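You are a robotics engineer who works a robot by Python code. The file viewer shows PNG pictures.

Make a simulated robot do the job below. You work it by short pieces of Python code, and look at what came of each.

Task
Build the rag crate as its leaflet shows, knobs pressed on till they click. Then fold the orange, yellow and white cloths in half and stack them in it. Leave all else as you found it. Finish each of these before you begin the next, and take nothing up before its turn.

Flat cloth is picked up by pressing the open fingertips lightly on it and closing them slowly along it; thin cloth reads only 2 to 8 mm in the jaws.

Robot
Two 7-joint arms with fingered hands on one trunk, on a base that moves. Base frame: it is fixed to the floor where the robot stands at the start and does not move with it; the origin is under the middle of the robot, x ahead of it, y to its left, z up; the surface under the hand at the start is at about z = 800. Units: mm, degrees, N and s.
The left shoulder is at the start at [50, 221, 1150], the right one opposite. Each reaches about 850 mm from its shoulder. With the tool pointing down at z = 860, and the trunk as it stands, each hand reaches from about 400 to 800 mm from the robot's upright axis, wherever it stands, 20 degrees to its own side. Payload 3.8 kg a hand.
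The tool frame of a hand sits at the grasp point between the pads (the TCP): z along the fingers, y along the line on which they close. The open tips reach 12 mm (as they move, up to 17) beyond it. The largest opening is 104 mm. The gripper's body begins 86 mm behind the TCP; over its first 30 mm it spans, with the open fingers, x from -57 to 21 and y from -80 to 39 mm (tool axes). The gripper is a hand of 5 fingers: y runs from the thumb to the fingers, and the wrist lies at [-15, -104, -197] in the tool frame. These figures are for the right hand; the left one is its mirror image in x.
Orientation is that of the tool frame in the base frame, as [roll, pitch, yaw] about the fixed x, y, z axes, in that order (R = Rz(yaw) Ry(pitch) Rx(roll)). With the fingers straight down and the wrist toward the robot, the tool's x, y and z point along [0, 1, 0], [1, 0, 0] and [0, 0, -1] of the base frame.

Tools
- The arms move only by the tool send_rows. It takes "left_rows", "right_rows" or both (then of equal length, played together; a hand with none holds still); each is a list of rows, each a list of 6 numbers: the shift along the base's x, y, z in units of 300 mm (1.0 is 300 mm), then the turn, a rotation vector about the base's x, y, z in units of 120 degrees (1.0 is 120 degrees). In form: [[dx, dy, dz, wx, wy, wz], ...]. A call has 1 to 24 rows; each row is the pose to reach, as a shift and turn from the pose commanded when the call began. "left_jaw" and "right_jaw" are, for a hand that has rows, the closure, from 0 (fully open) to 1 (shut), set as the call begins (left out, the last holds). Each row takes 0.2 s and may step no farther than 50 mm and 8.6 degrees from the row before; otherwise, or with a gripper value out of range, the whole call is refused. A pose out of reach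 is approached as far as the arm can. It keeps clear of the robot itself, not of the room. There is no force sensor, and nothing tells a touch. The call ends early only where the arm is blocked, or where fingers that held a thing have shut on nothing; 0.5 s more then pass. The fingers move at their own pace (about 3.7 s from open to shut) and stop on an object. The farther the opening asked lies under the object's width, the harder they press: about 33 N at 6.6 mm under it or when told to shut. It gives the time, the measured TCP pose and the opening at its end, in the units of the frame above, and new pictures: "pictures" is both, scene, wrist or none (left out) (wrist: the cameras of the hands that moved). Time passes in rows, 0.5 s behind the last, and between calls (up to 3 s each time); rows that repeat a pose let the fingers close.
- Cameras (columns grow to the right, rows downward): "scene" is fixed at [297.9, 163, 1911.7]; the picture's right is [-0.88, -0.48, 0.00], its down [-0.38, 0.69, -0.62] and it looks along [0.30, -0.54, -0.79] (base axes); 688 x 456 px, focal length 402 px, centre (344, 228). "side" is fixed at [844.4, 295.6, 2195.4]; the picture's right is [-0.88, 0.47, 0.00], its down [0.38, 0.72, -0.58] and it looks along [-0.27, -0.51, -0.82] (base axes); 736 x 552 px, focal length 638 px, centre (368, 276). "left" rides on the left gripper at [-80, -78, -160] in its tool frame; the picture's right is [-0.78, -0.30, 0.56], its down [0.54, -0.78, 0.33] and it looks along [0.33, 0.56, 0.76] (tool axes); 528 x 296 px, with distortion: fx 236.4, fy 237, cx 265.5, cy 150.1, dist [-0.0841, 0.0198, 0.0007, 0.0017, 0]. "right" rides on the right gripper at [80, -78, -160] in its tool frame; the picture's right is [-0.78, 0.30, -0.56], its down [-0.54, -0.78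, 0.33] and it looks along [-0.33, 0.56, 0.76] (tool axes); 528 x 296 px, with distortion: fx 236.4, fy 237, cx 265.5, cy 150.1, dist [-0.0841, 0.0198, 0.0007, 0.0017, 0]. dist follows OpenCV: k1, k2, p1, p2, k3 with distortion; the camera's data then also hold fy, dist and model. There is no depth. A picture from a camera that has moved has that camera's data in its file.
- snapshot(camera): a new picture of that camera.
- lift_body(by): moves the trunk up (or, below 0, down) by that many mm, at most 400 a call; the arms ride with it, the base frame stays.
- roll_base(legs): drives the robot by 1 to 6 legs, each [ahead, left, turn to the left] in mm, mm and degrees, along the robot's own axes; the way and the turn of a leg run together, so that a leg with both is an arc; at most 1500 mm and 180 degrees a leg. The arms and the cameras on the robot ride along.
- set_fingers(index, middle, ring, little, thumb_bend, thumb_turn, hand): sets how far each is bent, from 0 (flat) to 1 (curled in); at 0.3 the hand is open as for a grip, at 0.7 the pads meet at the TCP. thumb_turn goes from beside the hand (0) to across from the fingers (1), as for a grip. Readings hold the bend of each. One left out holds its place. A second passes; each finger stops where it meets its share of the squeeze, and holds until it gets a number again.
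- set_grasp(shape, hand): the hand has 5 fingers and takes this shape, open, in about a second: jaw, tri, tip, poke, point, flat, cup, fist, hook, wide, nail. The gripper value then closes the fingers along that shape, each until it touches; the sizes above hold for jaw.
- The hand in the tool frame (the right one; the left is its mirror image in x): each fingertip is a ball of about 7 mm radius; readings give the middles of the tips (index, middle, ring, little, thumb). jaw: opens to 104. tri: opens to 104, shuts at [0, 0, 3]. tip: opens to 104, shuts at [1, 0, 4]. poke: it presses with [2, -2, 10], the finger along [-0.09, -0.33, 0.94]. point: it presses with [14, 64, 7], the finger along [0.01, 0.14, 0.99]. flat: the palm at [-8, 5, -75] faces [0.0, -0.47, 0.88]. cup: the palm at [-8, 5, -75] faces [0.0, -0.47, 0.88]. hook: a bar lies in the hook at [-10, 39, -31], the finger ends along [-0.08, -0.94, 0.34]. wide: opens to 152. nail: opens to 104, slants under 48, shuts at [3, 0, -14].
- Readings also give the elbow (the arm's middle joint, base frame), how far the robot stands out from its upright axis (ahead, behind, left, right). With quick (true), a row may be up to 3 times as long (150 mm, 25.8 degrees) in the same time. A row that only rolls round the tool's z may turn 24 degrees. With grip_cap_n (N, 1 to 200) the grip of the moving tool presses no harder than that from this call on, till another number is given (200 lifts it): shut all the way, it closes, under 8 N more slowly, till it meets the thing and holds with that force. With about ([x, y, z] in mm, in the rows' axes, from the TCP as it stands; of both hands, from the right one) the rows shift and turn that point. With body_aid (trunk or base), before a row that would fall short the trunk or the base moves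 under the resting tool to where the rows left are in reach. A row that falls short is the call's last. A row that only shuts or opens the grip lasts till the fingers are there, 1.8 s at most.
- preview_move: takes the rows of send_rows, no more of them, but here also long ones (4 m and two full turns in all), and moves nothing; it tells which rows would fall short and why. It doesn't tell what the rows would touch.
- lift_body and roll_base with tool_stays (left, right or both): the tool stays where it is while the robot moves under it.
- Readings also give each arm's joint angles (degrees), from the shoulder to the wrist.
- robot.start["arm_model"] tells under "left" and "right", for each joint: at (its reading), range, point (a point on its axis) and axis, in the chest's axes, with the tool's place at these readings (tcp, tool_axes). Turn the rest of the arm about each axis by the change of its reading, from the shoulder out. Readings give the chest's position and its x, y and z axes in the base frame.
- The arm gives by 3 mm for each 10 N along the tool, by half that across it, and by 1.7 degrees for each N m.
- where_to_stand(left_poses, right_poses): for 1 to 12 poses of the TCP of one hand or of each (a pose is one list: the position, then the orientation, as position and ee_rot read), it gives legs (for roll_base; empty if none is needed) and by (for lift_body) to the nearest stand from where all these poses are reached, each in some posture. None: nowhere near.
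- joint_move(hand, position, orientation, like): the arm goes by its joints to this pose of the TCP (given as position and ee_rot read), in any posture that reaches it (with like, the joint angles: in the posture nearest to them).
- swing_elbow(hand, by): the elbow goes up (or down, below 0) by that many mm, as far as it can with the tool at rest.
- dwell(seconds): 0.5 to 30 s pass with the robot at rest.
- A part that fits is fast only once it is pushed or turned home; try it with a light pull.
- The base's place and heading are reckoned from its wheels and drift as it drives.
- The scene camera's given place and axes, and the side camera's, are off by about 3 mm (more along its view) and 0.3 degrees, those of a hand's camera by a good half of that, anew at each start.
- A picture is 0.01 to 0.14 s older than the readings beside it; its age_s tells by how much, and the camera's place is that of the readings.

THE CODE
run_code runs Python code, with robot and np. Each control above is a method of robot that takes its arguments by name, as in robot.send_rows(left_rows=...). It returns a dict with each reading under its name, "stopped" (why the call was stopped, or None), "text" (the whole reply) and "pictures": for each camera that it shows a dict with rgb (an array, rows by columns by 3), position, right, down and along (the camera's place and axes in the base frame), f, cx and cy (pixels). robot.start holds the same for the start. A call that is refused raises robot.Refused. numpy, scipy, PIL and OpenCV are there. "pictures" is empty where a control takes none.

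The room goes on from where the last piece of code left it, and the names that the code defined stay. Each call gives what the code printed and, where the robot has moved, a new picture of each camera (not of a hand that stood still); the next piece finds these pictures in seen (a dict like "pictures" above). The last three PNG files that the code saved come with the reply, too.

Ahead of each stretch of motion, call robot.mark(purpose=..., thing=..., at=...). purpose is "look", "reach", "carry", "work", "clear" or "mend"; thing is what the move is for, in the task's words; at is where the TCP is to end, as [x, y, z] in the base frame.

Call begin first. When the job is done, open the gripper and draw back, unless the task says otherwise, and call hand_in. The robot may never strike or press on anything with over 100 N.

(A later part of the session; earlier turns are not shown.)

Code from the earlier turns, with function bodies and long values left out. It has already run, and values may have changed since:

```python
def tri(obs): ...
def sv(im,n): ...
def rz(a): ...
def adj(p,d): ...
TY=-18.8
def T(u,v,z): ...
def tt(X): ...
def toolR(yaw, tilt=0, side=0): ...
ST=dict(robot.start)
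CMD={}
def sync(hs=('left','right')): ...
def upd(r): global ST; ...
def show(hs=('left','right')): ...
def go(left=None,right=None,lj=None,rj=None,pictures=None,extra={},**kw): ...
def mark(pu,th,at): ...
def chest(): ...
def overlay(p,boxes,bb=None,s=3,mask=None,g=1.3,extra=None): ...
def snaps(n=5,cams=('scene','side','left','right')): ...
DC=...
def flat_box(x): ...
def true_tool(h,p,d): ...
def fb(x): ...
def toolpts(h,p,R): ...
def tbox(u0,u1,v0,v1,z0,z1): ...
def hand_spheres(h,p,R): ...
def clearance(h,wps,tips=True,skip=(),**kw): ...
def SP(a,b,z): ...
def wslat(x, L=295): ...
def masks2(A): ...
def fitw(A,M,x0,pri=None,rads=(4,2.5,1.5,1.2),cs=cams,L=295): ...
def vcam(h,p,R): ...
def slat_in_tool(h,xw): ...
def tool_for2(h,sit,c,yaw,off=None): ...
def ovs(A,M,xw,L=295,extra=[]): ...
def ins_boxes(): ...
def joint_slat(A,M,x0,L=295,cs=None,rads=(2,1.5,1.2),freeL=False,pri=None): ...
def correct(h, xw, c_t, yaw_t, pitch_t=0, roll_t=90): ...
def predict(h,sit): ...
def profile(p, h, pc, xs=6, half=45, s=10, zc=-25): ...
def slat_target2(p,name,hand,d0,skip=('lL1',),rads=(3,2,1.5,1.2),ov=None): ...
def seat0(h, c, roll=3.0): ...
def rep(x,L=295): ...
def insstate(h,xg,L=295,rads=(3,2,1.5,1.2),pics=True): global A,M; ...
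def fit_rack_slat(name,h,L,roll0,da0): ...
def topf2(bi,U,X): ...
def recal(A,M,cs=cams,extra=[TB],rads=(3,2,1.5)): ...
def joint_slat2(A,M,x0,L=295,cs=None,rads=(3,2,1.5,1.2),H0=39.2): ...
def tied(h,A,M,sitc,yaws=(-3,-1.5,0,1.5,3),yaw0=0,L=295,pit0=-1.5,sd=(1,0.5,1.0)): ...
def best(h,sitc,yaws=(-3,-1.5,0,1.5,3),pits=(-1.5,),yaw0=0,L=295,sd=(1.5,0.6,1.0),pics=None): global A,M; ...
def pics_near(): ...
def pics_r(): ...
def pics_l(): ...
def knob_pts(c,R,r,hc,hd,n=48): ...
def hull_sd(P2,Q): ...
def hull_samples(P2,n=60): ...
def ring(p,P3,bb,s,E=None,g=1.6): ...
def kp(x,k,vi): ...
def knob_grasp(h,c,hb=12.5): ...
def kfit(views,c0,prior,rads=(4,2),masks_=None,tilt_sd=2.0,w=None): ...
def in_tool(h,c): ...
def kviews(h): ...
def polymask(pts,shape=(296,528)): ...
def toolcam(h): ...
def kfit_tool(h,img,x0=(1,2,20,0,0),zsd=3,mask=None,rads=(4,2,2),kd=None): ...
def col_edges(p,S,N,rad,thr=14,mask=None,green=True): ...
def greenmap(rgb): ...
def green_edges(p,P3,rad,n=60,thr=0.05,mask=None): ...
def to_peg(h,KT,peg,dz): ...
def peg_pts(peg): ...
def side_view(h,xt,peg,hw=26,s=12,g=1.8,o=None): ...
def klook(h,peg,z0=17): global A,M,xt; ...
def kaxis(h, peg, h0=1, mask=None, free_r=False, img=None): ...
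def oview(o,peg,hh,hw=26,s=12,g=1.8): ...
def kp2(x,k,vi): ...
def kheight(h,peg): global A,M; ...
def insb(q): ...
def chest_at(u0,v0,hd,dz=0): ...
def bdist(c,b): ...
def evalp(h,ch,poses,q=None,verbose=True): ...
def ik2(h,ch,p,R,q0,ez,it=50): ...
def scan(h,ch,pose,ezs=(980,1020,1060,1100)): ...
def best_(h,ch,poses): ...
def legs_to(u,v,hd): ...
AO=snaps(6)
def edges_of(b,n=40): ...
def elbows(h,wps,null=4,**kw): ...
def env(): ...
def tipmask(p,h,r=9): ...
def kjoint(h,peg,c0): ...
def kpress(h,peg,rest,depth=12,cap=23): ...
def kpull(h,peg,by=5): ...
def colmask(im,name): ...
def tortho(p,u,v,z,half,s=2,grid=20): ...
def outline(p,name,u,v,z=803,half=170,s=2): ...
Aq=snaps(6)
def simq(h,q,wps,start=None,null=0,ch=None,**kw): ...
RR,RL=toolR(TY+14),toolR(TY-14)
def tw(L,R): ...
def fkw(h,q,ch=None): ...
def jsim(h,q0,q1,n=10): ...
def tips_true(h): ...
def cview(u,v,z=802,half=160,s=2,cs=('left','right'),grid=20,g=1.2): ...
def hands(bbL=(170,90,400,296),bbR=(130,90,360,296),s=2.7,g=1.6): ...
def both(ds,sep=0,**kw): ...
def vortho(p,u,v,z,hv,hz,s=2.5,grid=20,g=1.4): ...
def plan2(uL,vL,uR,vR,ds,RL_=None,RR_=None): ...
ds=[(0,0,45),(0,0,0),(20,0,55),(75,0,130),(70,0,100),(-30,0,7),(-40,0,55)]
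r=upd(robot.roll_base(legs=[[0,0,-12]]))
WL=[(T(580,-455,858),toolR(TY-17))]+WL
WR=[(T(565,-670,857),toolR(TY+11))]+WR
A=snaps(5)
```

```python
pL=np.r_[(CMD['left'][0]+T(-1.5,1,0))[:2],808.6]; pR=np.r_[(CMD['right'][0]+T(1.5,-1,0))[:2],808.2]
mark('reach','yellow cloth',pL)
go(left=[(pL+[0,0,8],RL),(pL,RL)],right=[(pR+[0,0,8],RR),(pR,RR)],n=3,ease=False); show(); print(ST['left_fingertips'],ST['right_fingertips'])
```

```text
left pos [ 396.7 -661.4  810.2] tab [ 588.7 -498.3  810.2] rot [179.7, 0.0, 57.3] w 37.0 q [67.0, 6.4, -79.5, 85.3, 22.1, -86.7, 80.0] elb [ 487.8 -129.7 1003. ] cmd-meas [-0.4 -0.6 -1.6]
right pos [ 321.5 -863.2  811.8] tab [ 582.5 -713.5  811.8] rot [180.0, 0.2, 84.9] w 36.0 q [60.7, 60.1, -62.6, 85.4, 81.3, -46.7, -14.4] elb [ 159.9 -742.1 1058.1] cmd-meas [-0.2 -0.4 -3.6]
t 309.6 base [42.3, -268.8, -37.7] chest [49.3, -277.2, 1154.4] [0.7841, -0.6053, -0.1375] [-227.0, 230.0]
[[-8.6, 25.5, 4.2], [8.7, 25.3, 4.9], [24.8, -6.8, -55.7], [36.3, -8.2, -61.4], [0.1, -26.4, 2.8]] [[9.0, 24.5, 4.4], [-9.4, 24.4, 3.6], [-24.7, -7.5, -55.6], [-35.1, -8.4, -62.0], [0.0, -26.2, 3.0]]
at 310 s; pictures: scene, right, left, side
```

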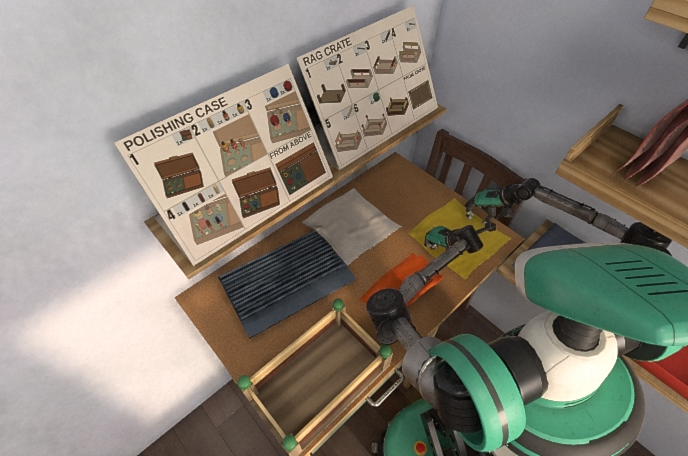

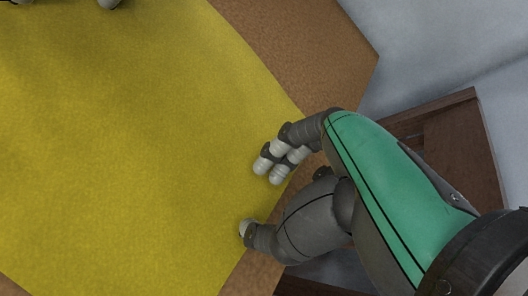

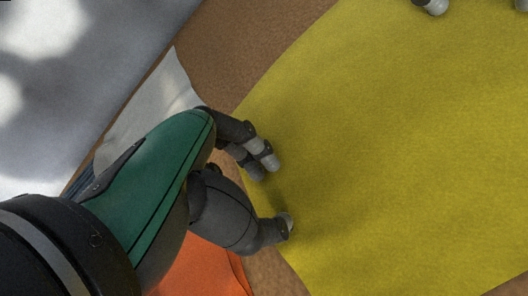

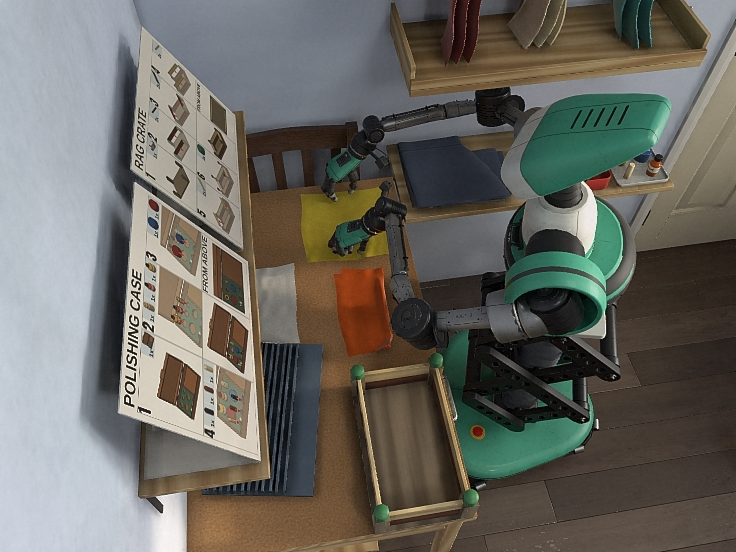

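```python
pL=pL+[0,0,-.3]; pR=pR+[0,0,.9]
mark('work','yellow cloth',pL)
go(left=[(pL,RL)],right=[(pR,RR)],n=1,hold=4,ease=False,lj=1,rj=1,extra=dict(grip_cap_n=20)); show(); print(ST['left_fingertips'],ST['right_fingertips'])
A=snaps(4); sv(cview(580,-610),'a.png'); sv(cview(580,-610,cs=('side','scene')),'b.png'); sv(hands(),'c.png'); print([np.round(tt(t),1) for h in('left','right') for t in tips_true(h)])
```

```text
left pos [ 395.8 -661.9  810.1] tab [ 588.  -499.   810.1] rot [-180.0, 0.1, 57.2] w 0.0 q [67.0, 6.4, -79.3, 85.3, 22.3, -86.7, 79.9] elb [ 487.8 -129.7 1003. ] cmd-meas [ 0.5 -0.1 -1.8]
right pos [ 321.3 -863.2  810.8] tab [ 582.3 -713.6  810.8] rot [180.0, 0.1, 84.9] w 0.0 q [60.6, 60.1, -62.6, 85.5, 81.4, -46.7, -14.4] elb [ 159.9 -742.1 1058.1] cmd-meas [ 0.  -0.4 -1.7]
t 313.1 base [42.3, -268.8, -37.7] chest [49.4, -278.3, 1154.2] [0.7841, -0.6051, -0.1382] [-227.0, 230.0]
[[-6.0, -1.5, 3.4], [9.1, -1.5, 2.5], [26.3, -4.5, -65.9], [36.8, -6.1, -71.0], [0.9, -6.3, 2.8]] [[8.8, -1.1, 3.4], [-10.1, -4.8, 1.8], [-25.2, -6.2, -64.5], [-37.2, -6.1, -69.8], [2.0, -11.1, 2.6]]
[array([ 586.1, -508.2,  810. ]), array([ 589.7, -493.5,  810.8]), array([ 583.1, -500.3,  810.5]), array([ 575.6, -703.8,  805.9]), array([ 576.7, -723. ,  807.6]), array([ 567.6, -712.9,  806.7])]
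at 313 s; pictures: scene, right, left, side, a.png, b.png, c.png
```

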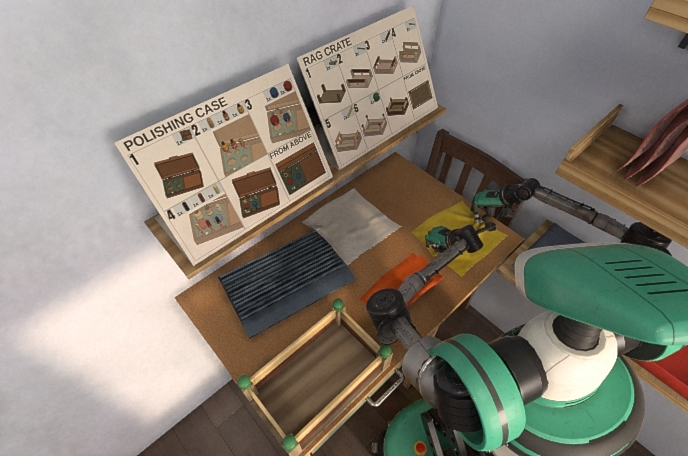

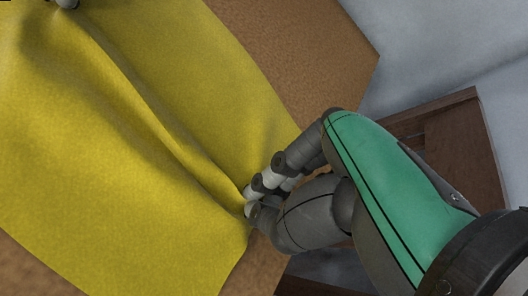

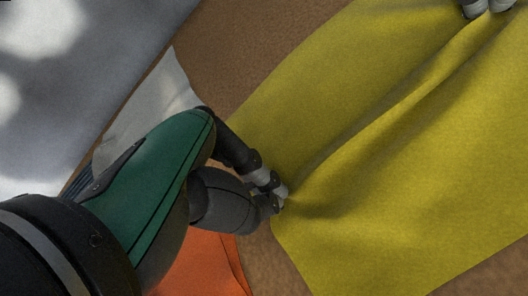

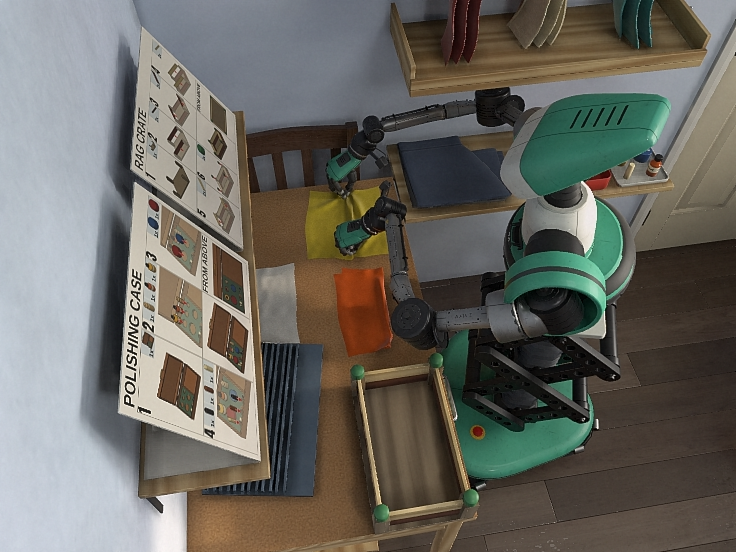

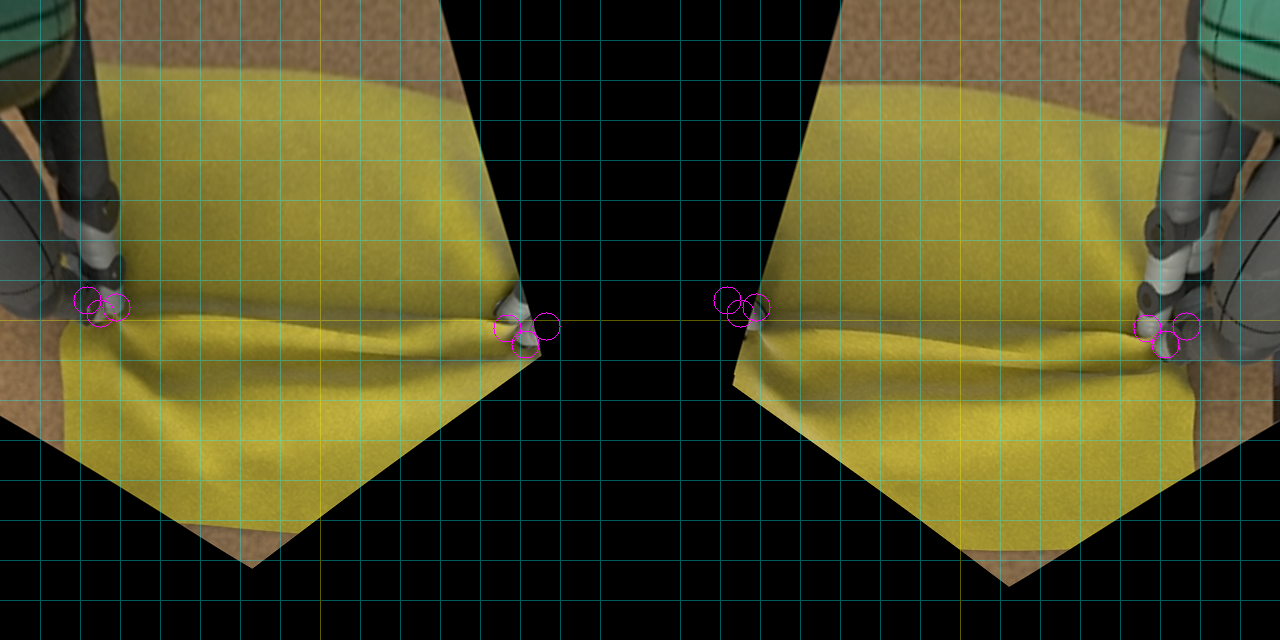

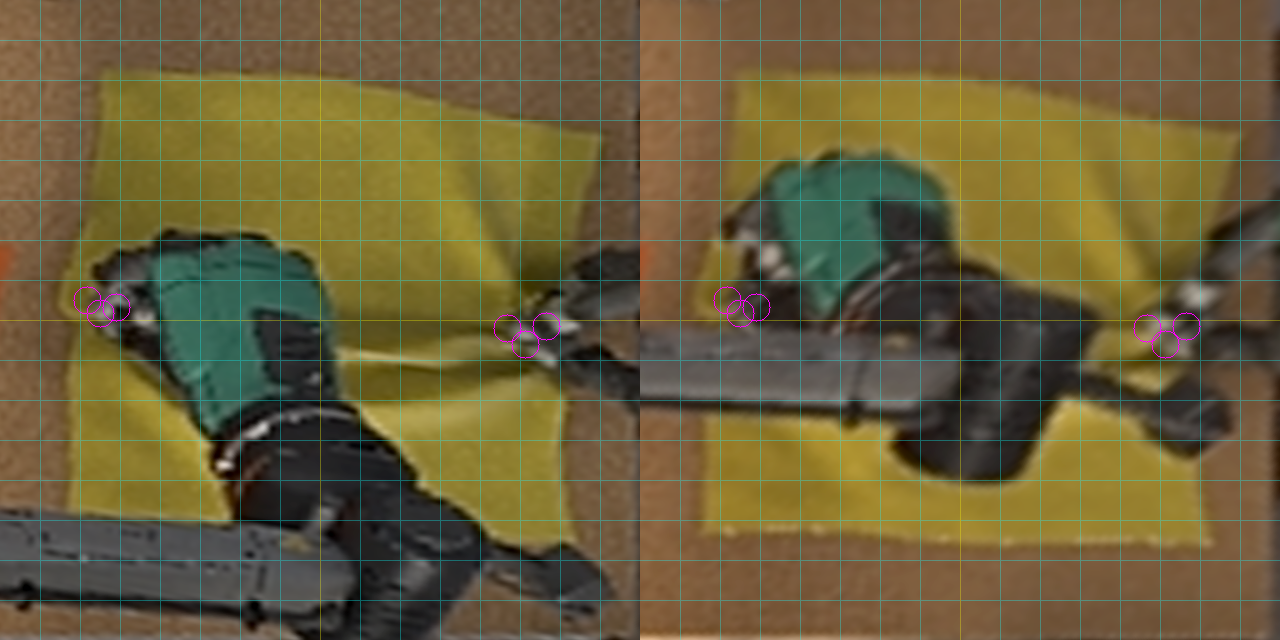

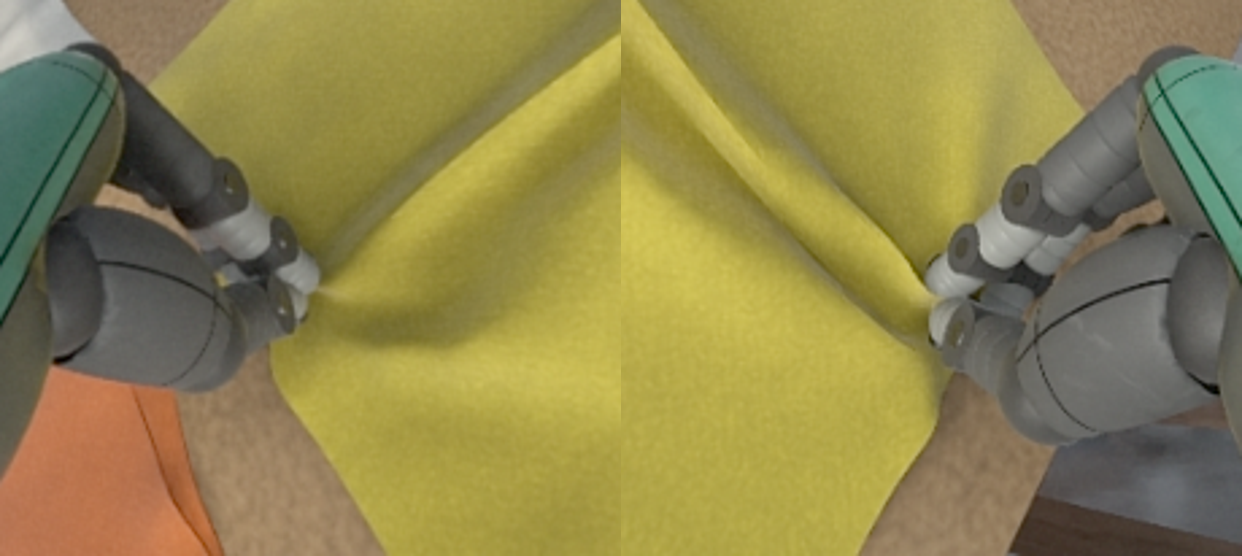

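```python
pL0,pR0=CMD['left'][0].copy(),CMD['right'][0].copy()
mark('work','yellow cloth',pL0+T(70,0,128))
both([(2,0,12),(8,0,35)],n=3,ease=False); show(); print(ST['left_fingertips'],ST['right_fingertips'])
A=snaps(3); sv(np.hstack([overlay(A[c],[],None,1.3,g=1.5) for c in('left','right')]),'a.png'); sv(hands(),'b.png')
```

```text
left pos [ 404.3 -664.1  842.8] tab [ 596.7 -498.4  842.8] rot [-180.0, 0.0, 57.2] w 0.0 q [69.4, 6.7, -76.4, 87.0, 24.5, -89.8, 77.6] elb [ 494.6 -130.7 1012.8] cmd-meas [-0.4 -0.5  0.5]
right pos [ 329.1 -866.3  844.6] tab [ 590.7 -714.   844.6] rot [180.0, 0.1, 84.9] w 0.0 q [65.4, 60.6, -63.3, 86.4, 82.5, -50.3, -13.0] elb [ 164.2 -745.9 1069. ] cmd-meas [-0.2  0.1 -0.5]
t 314.2 base [42.3, -268.8, -37.7] chest [50.4, -278.9, 1153.2] [0.7838, -0.605, -0.14] [-227.0, 230.0]
[[-6.1, 1.4, 3.2], [10.5, -1.0, 1.9], [25.0, -4.1, -64.6], [37.0, -4.8, -71.3], [2.1, -5.7, 2.7]] [[8.8, -1.1, 3.4], [-10.1, -4.8, 1.8], [-25.3, -4.9, -65.2], [-36.4, -4.9, -71.2], [2.0, -11.1, 2.6]]
at 314 s; pictures: scene, right, left, side, a.png, b.png
```

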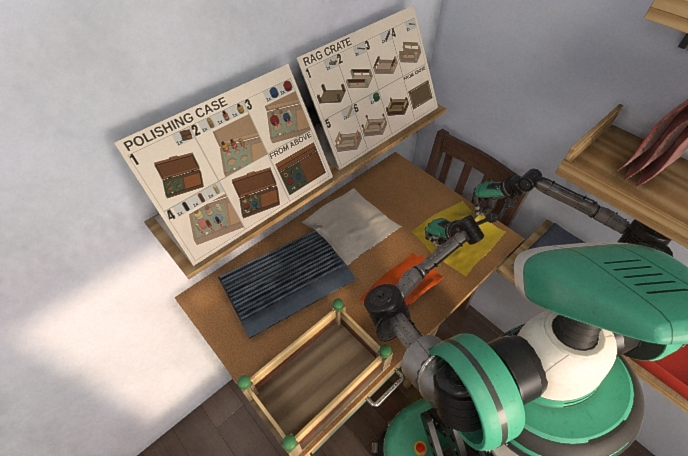

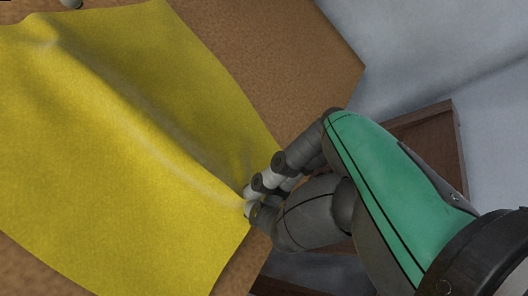

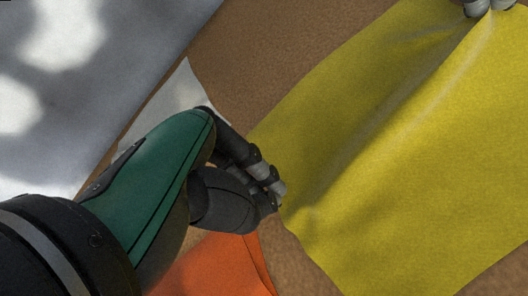

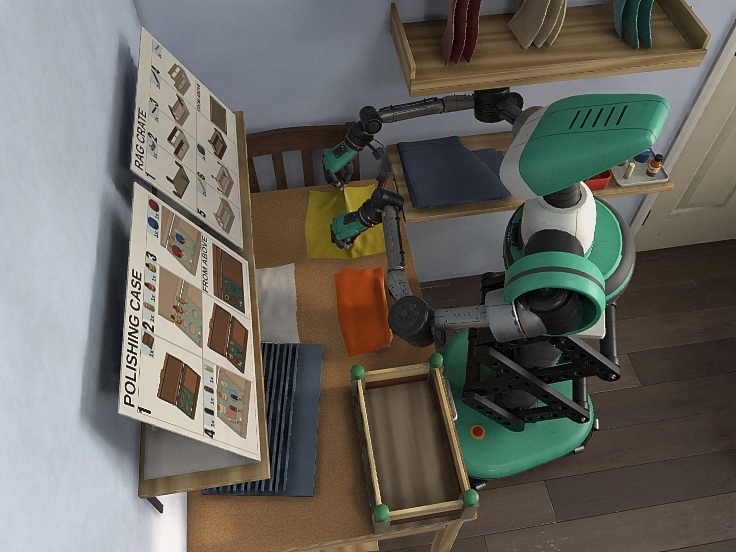

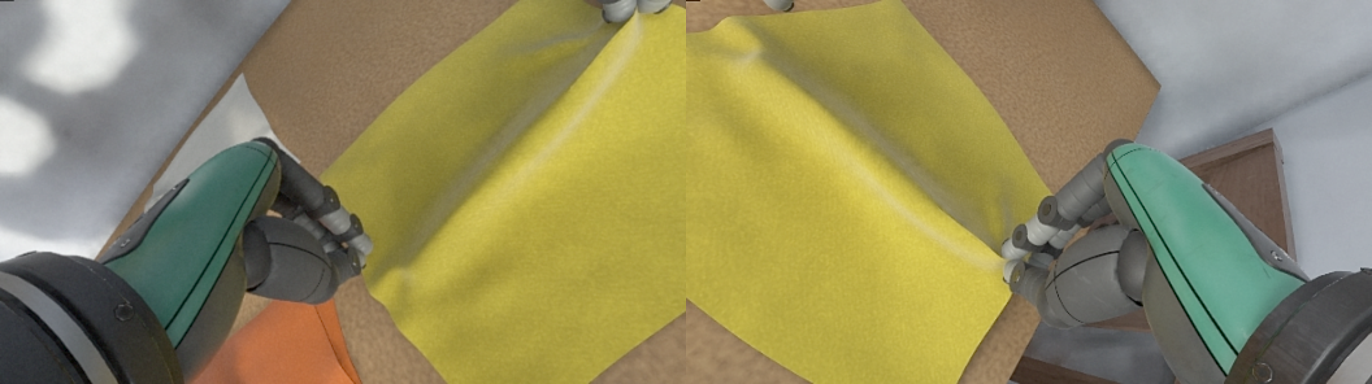

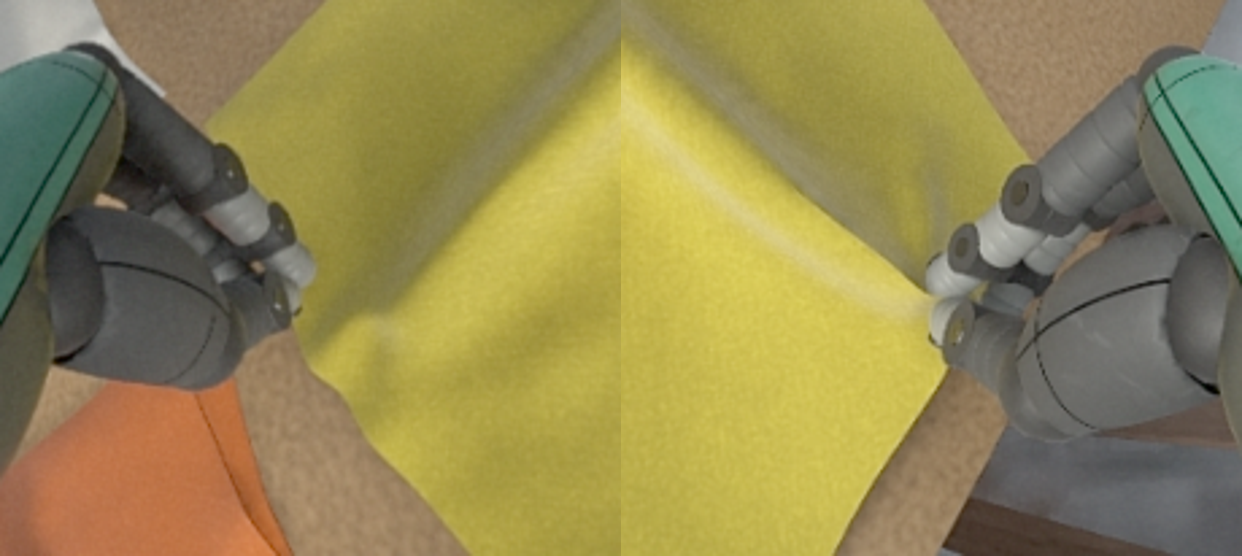

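```python
sv(cview(590,-560,half=(140,110),s=3,cs=('left','side')),'a.png'); sv(cview(590,-560,half=(140,110),s=3,cs=('scene',)),'b.png'); print([np.round(tt(t),1) for h in('left',) for t in tips_true(h)])
```

```text
[array([ 597.6, -508.3,  842.9]), array([ 599.3, -491.6,  844.2]), array([ 592.7, -498.6,  843.3])]
at 314 s; pictures: a.png, b.png
```

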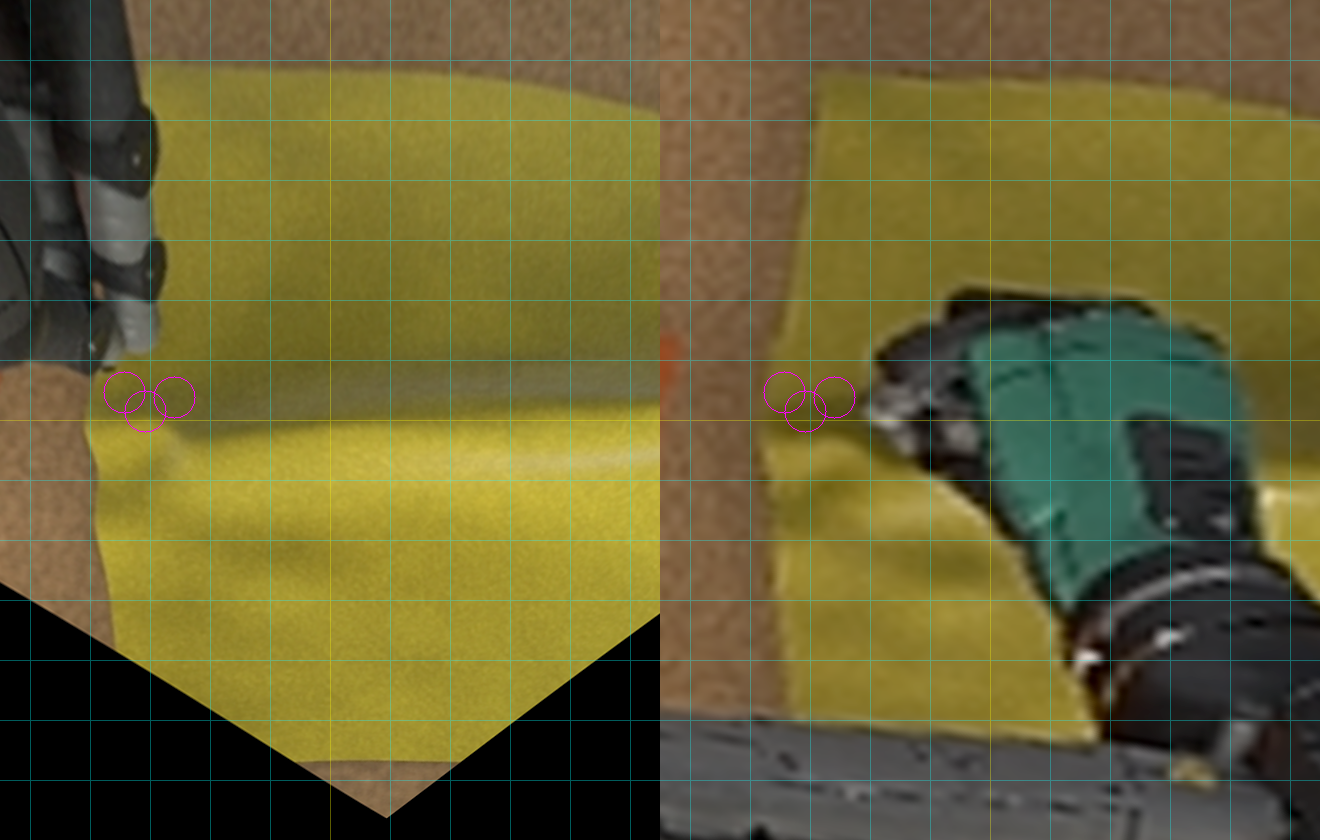

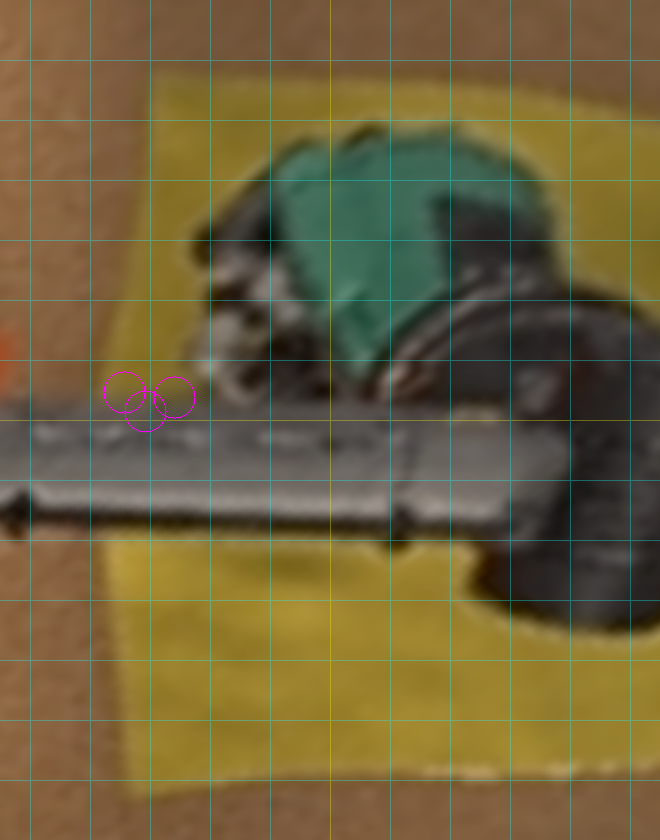

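```python
pL=T(586.5,-504.3,807.0)
mark('mend','yellow cloth',pL)
go(left=[(pL+[0,0,30],RL),(pL+[0,0,10],RL),(pL,RL)],n=9,ease=False,lj=1-42/104); show(['left']); print(ST['left_fingertips'])
A=snaps(2); im0=cview(590,-560,half=(140,110),s=2,cs=('left',))
go(left=[(pL,RL)],n=1,hold=4,ease=False,lj=1,extra=dict(grip_cap_n=20)); show(['left']); print(ST['left_fingertips'])
A=snaps(4); sv(np.hstack([im0,cview(590,-560,half=(140,110),s=2,cs=('left','scene'))]),'a.png'); sv(hands(),'b.png'); print([np.round(tt(t),1) for h in('left',) for t in tips_true(h)])
```

```text
left pos [ 392.7 -666.8  810.2] tab [ 586.6 -504.7  810.2] rot [179.7, 0.2, 57.3] w 43.4 q [66.9, 5.3, -79.4, 84.2, 21.9, -86.5, 80.0] elb [ 485.5 -134.6 1003. ] cmd-meas [-0.   0.4 -3.2]
t 316.6 base [42.3, -268.7, -37.7] chest [49.1, -277.6, 1154.6] [0.7842, -0.6052, -0.1375] [-227.0, 230.0]
[[-7.6, 28.3, 3.7], [9.2, 27.6, 4.8], [24.9, -7.7, -56.0], [36.2, -9.0, -62.4], [1.2, -29.5, 2.9]]
left pos [ 393.  -666.8  809.8] tab [ 586.9 -504.6  809.8] rot [179.9, 0.1, 57.3] w 0.0 q [67.0, 5.3, -79.4, 84.1, 22.0, -86.6, 79.9] elb [ 485.7 -135.8 1003.1] cmd-meas [-0.3  0.4 -2.8]
t 320.1 base [42.3, -268.8, -37.7] chest [49.4, -278.0, 1154.4] [0.7841, -0.6051, -0.138] [-227.0, 230.0]
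[[-6.9, 1.1, 3.5], [8.8, -2.2, 3.0], [24.6, -5.1, -64.4], [37.0, -6.4, -69.5], [-0.4, -13.1, 2.0]]
[array([ 587.3, -515.2,  809.6]), array([ 587.9, -499.2,  810. ]), array([ 575.1, -505.5,  810.9])]
at 320 s; pictures: scene, left, side, a.png, b.png
```

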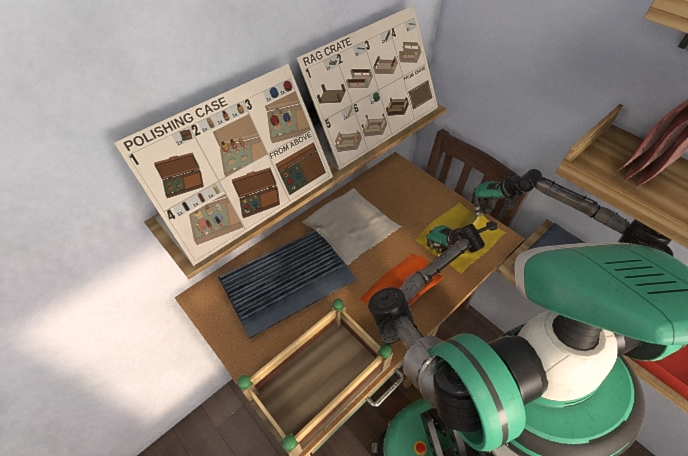

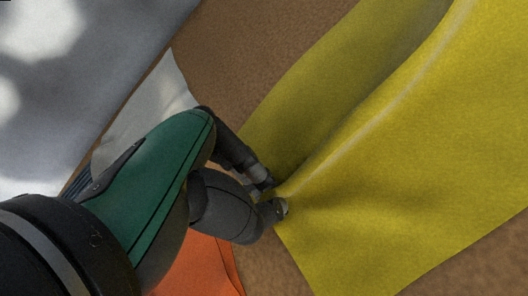

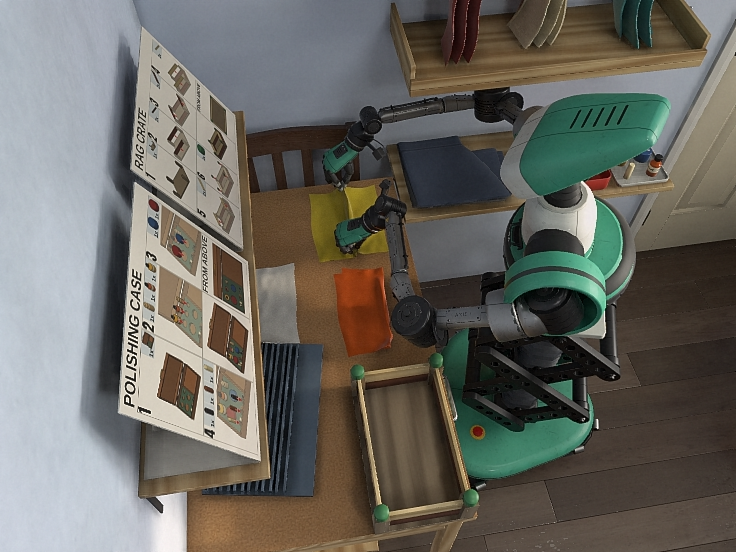

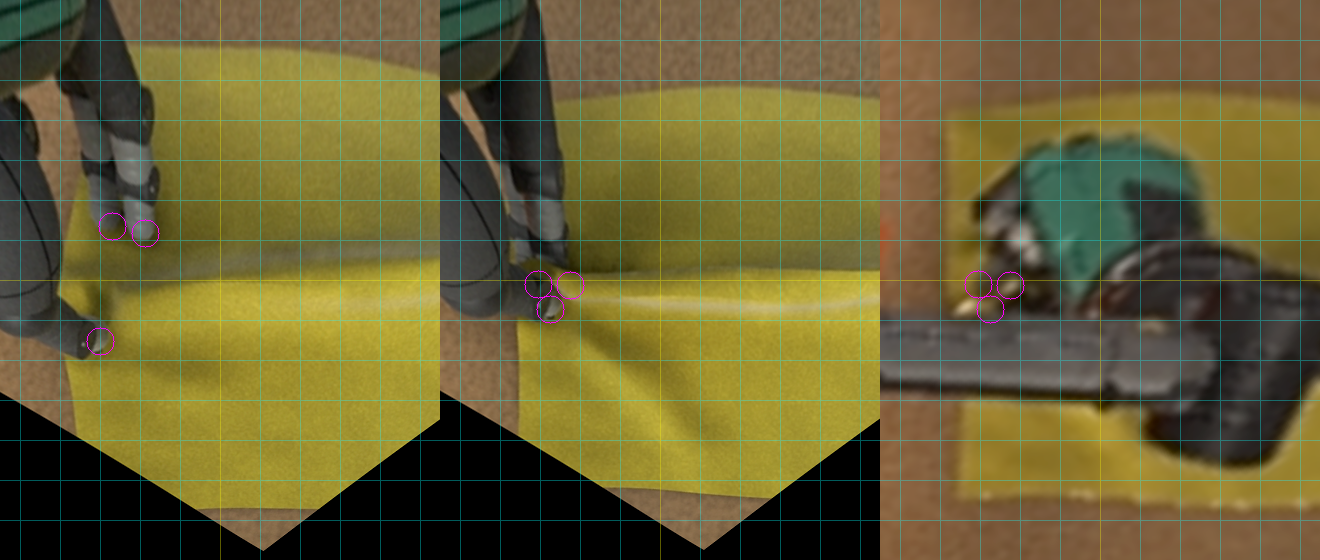

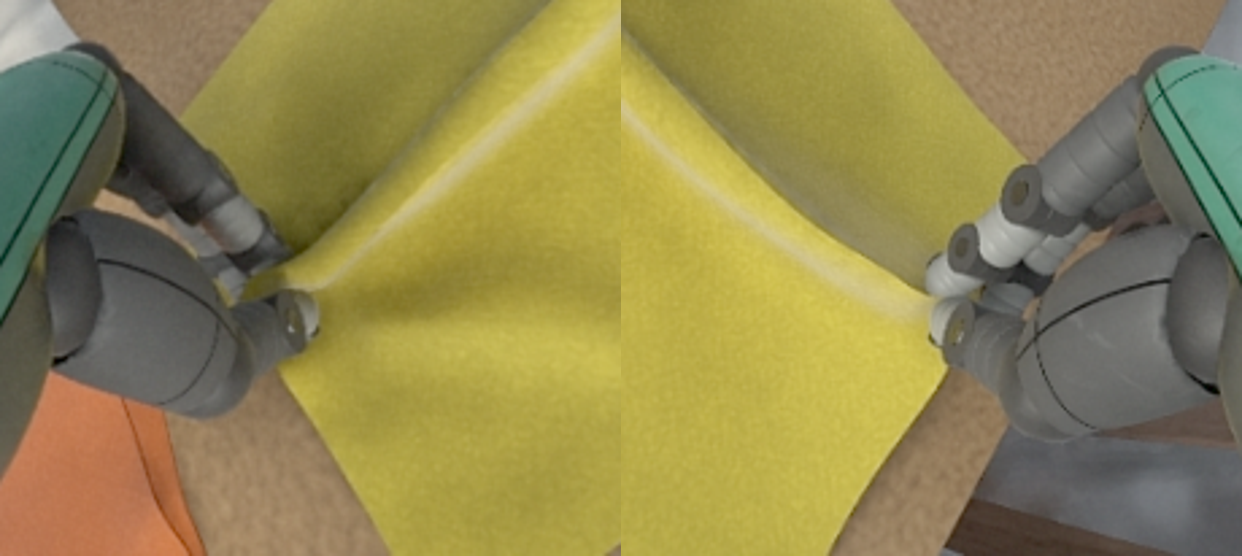

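```python
pL0=np.r_[CMD['left'][0][:2],808.8]
mark('work','yellow cloth',pL0+T(70,0,128))
both([(10,0,45),(35,0,92),(62,0,128)],sep=1.5,step=22); show()
A=snaps(3); sv(np.hstack([overlay(A[c],[],None,1.3,g=1.5) for c in('left','right')]),'a.png')
sv(np.vstack([vortho(adj(A['left'],DC['left']),643,-610,875,170,85,2.5),vortho(adj(A['right'],DC['right']),635,-610,875,170,85,2.5)]),'b.png')
```

```text
left pos [ 451.5 -684.8  936.6] tab [ 648.1 -502.8  936.6] rot [-180.0, 0.0, 57.3] w 0.0 q [78.4, 4.9, -68.7, 80.3, 31.4, -92.3, 68.2] elb [ 509.8 -144.2 1062.1] cmd-meas [ 0.4 -0.2  0.2]
right pos [ 379.  -885.2  937.3] tab [ 644.  -715.8  937.3] rot [179.9, -0.1, 85.0] w 0.0 q [77.0, 50.8, -60.1, 75.2, 82.5, -63.2, -14.3] elb [ 220.6 -731.8 1090. ] cmd-meas [ 0.5  0.2 -0.2]
t 323.2 base [42.3, -268.8, -37.7] chest [49.7, -278.6, 1155.2] [0.7841, -0.6051, -0.138] [-227.0, 230.0]
at 324 s; pictures: scene, right, left, side, a.png, b.png
```

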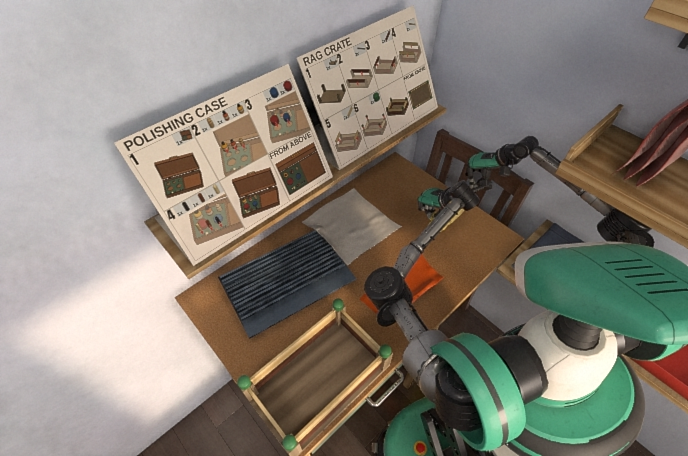

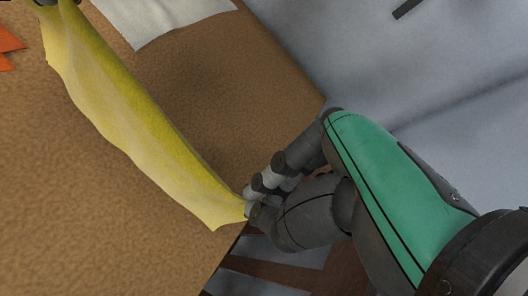

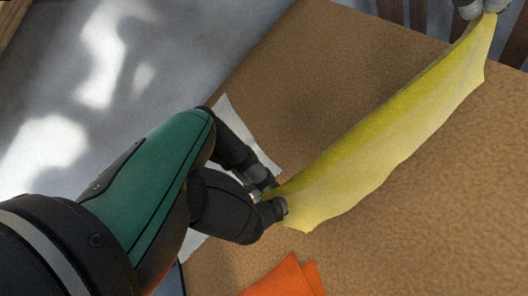

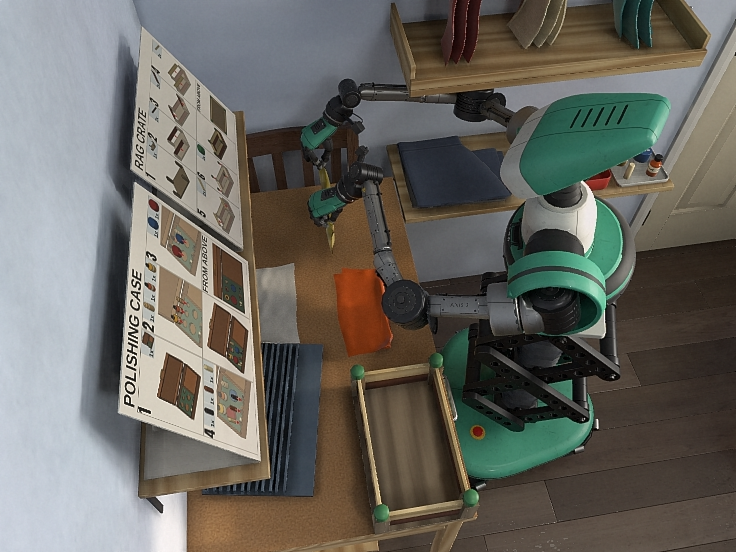

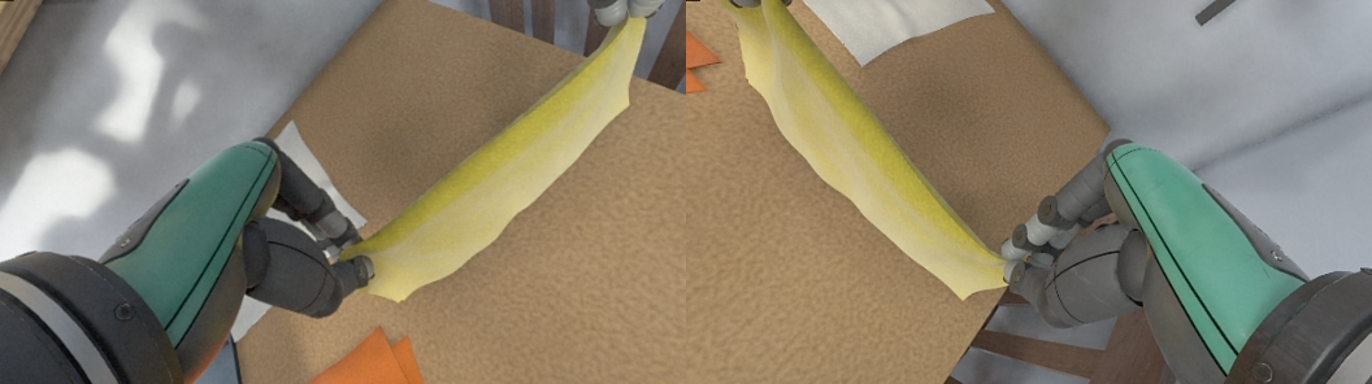

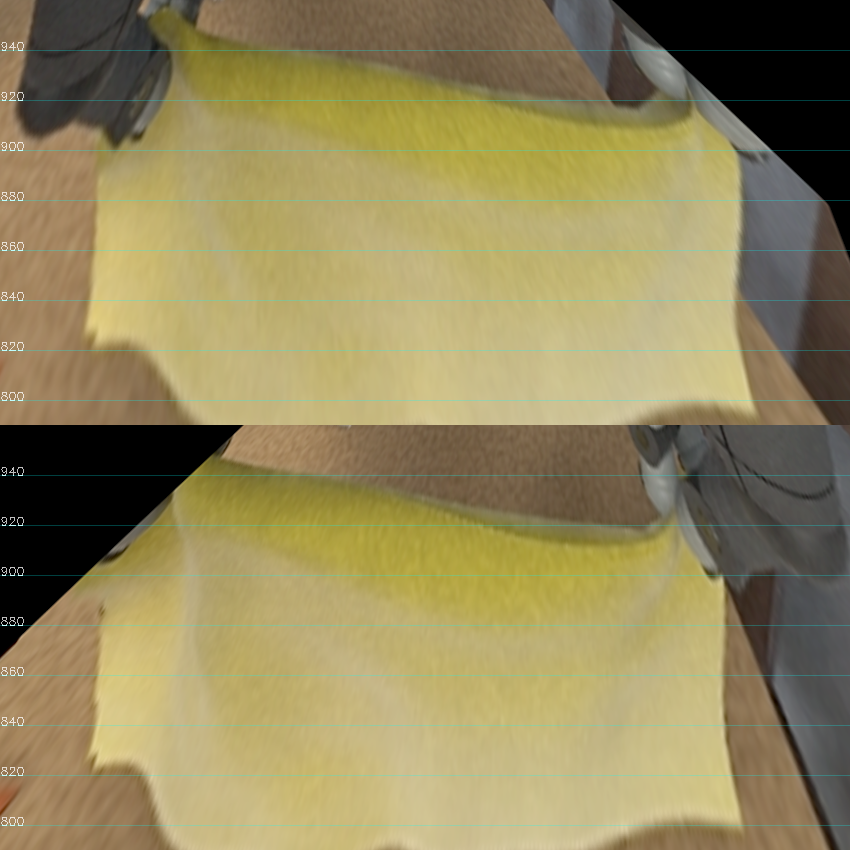

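```python
pl_,pr=adj(A['left'],DC['left']),adj(A['right'],DC['right'])
print(tri([(pl_,(484,81)),(pr,(213,231))]))
both([(76,0,145)],sep=4.5,n=2,ease=False); show()
A=snaps(3); sv(np.hstack([overlay(A[c],[],None,1.3,g=1.5) for c in('left','right')]),'a.png')
sv(np.vstack([vortho(adj(A['left'],DC['left']),657,-610,875,170,85,2.5),vortho(adj(A['right'],DC['right']),649,-610,875,170,85,2.5)]),'b.png')
```

```text
(array([ 367.1, -902.5,  802.5]), array([ 1.5,  1.9,  2.1, -1.9]))
left pos [ 466.  -686.4  953.9] tab [ 662.3 -499.6  953.9] rot [-180.0, 0.0, 57.3] w 0.0 q [80.1, 4.9, -67.1, 78.4, 32.6, -92.3, 65.8] elb [ 511.9 -144.9 1071. ] cmd-meas [ 0.1 -0.2 -0.1]
right pos [ 391.8 -892.2  954.1] tab [ 658.4 -718.3  954.1] rot [179.9, -0.2, 85.4] w 0.0 q [79.8, 47.4, -59.6, 70.2, 82.7, -65.5, -16.4] elb [ 237.9 -723.7 1097.1] cmd-meas [ 0.  -0.2  0. ]
t 324.7 base [42.3, -268.8, -37.7] chest [49.7, -278.6, 1155.2] [0.7841, -0.6052, -0.138] [-227.0, 230.0]
at 326 s; pictures: scene, right, left, side, a.png, b.png
```

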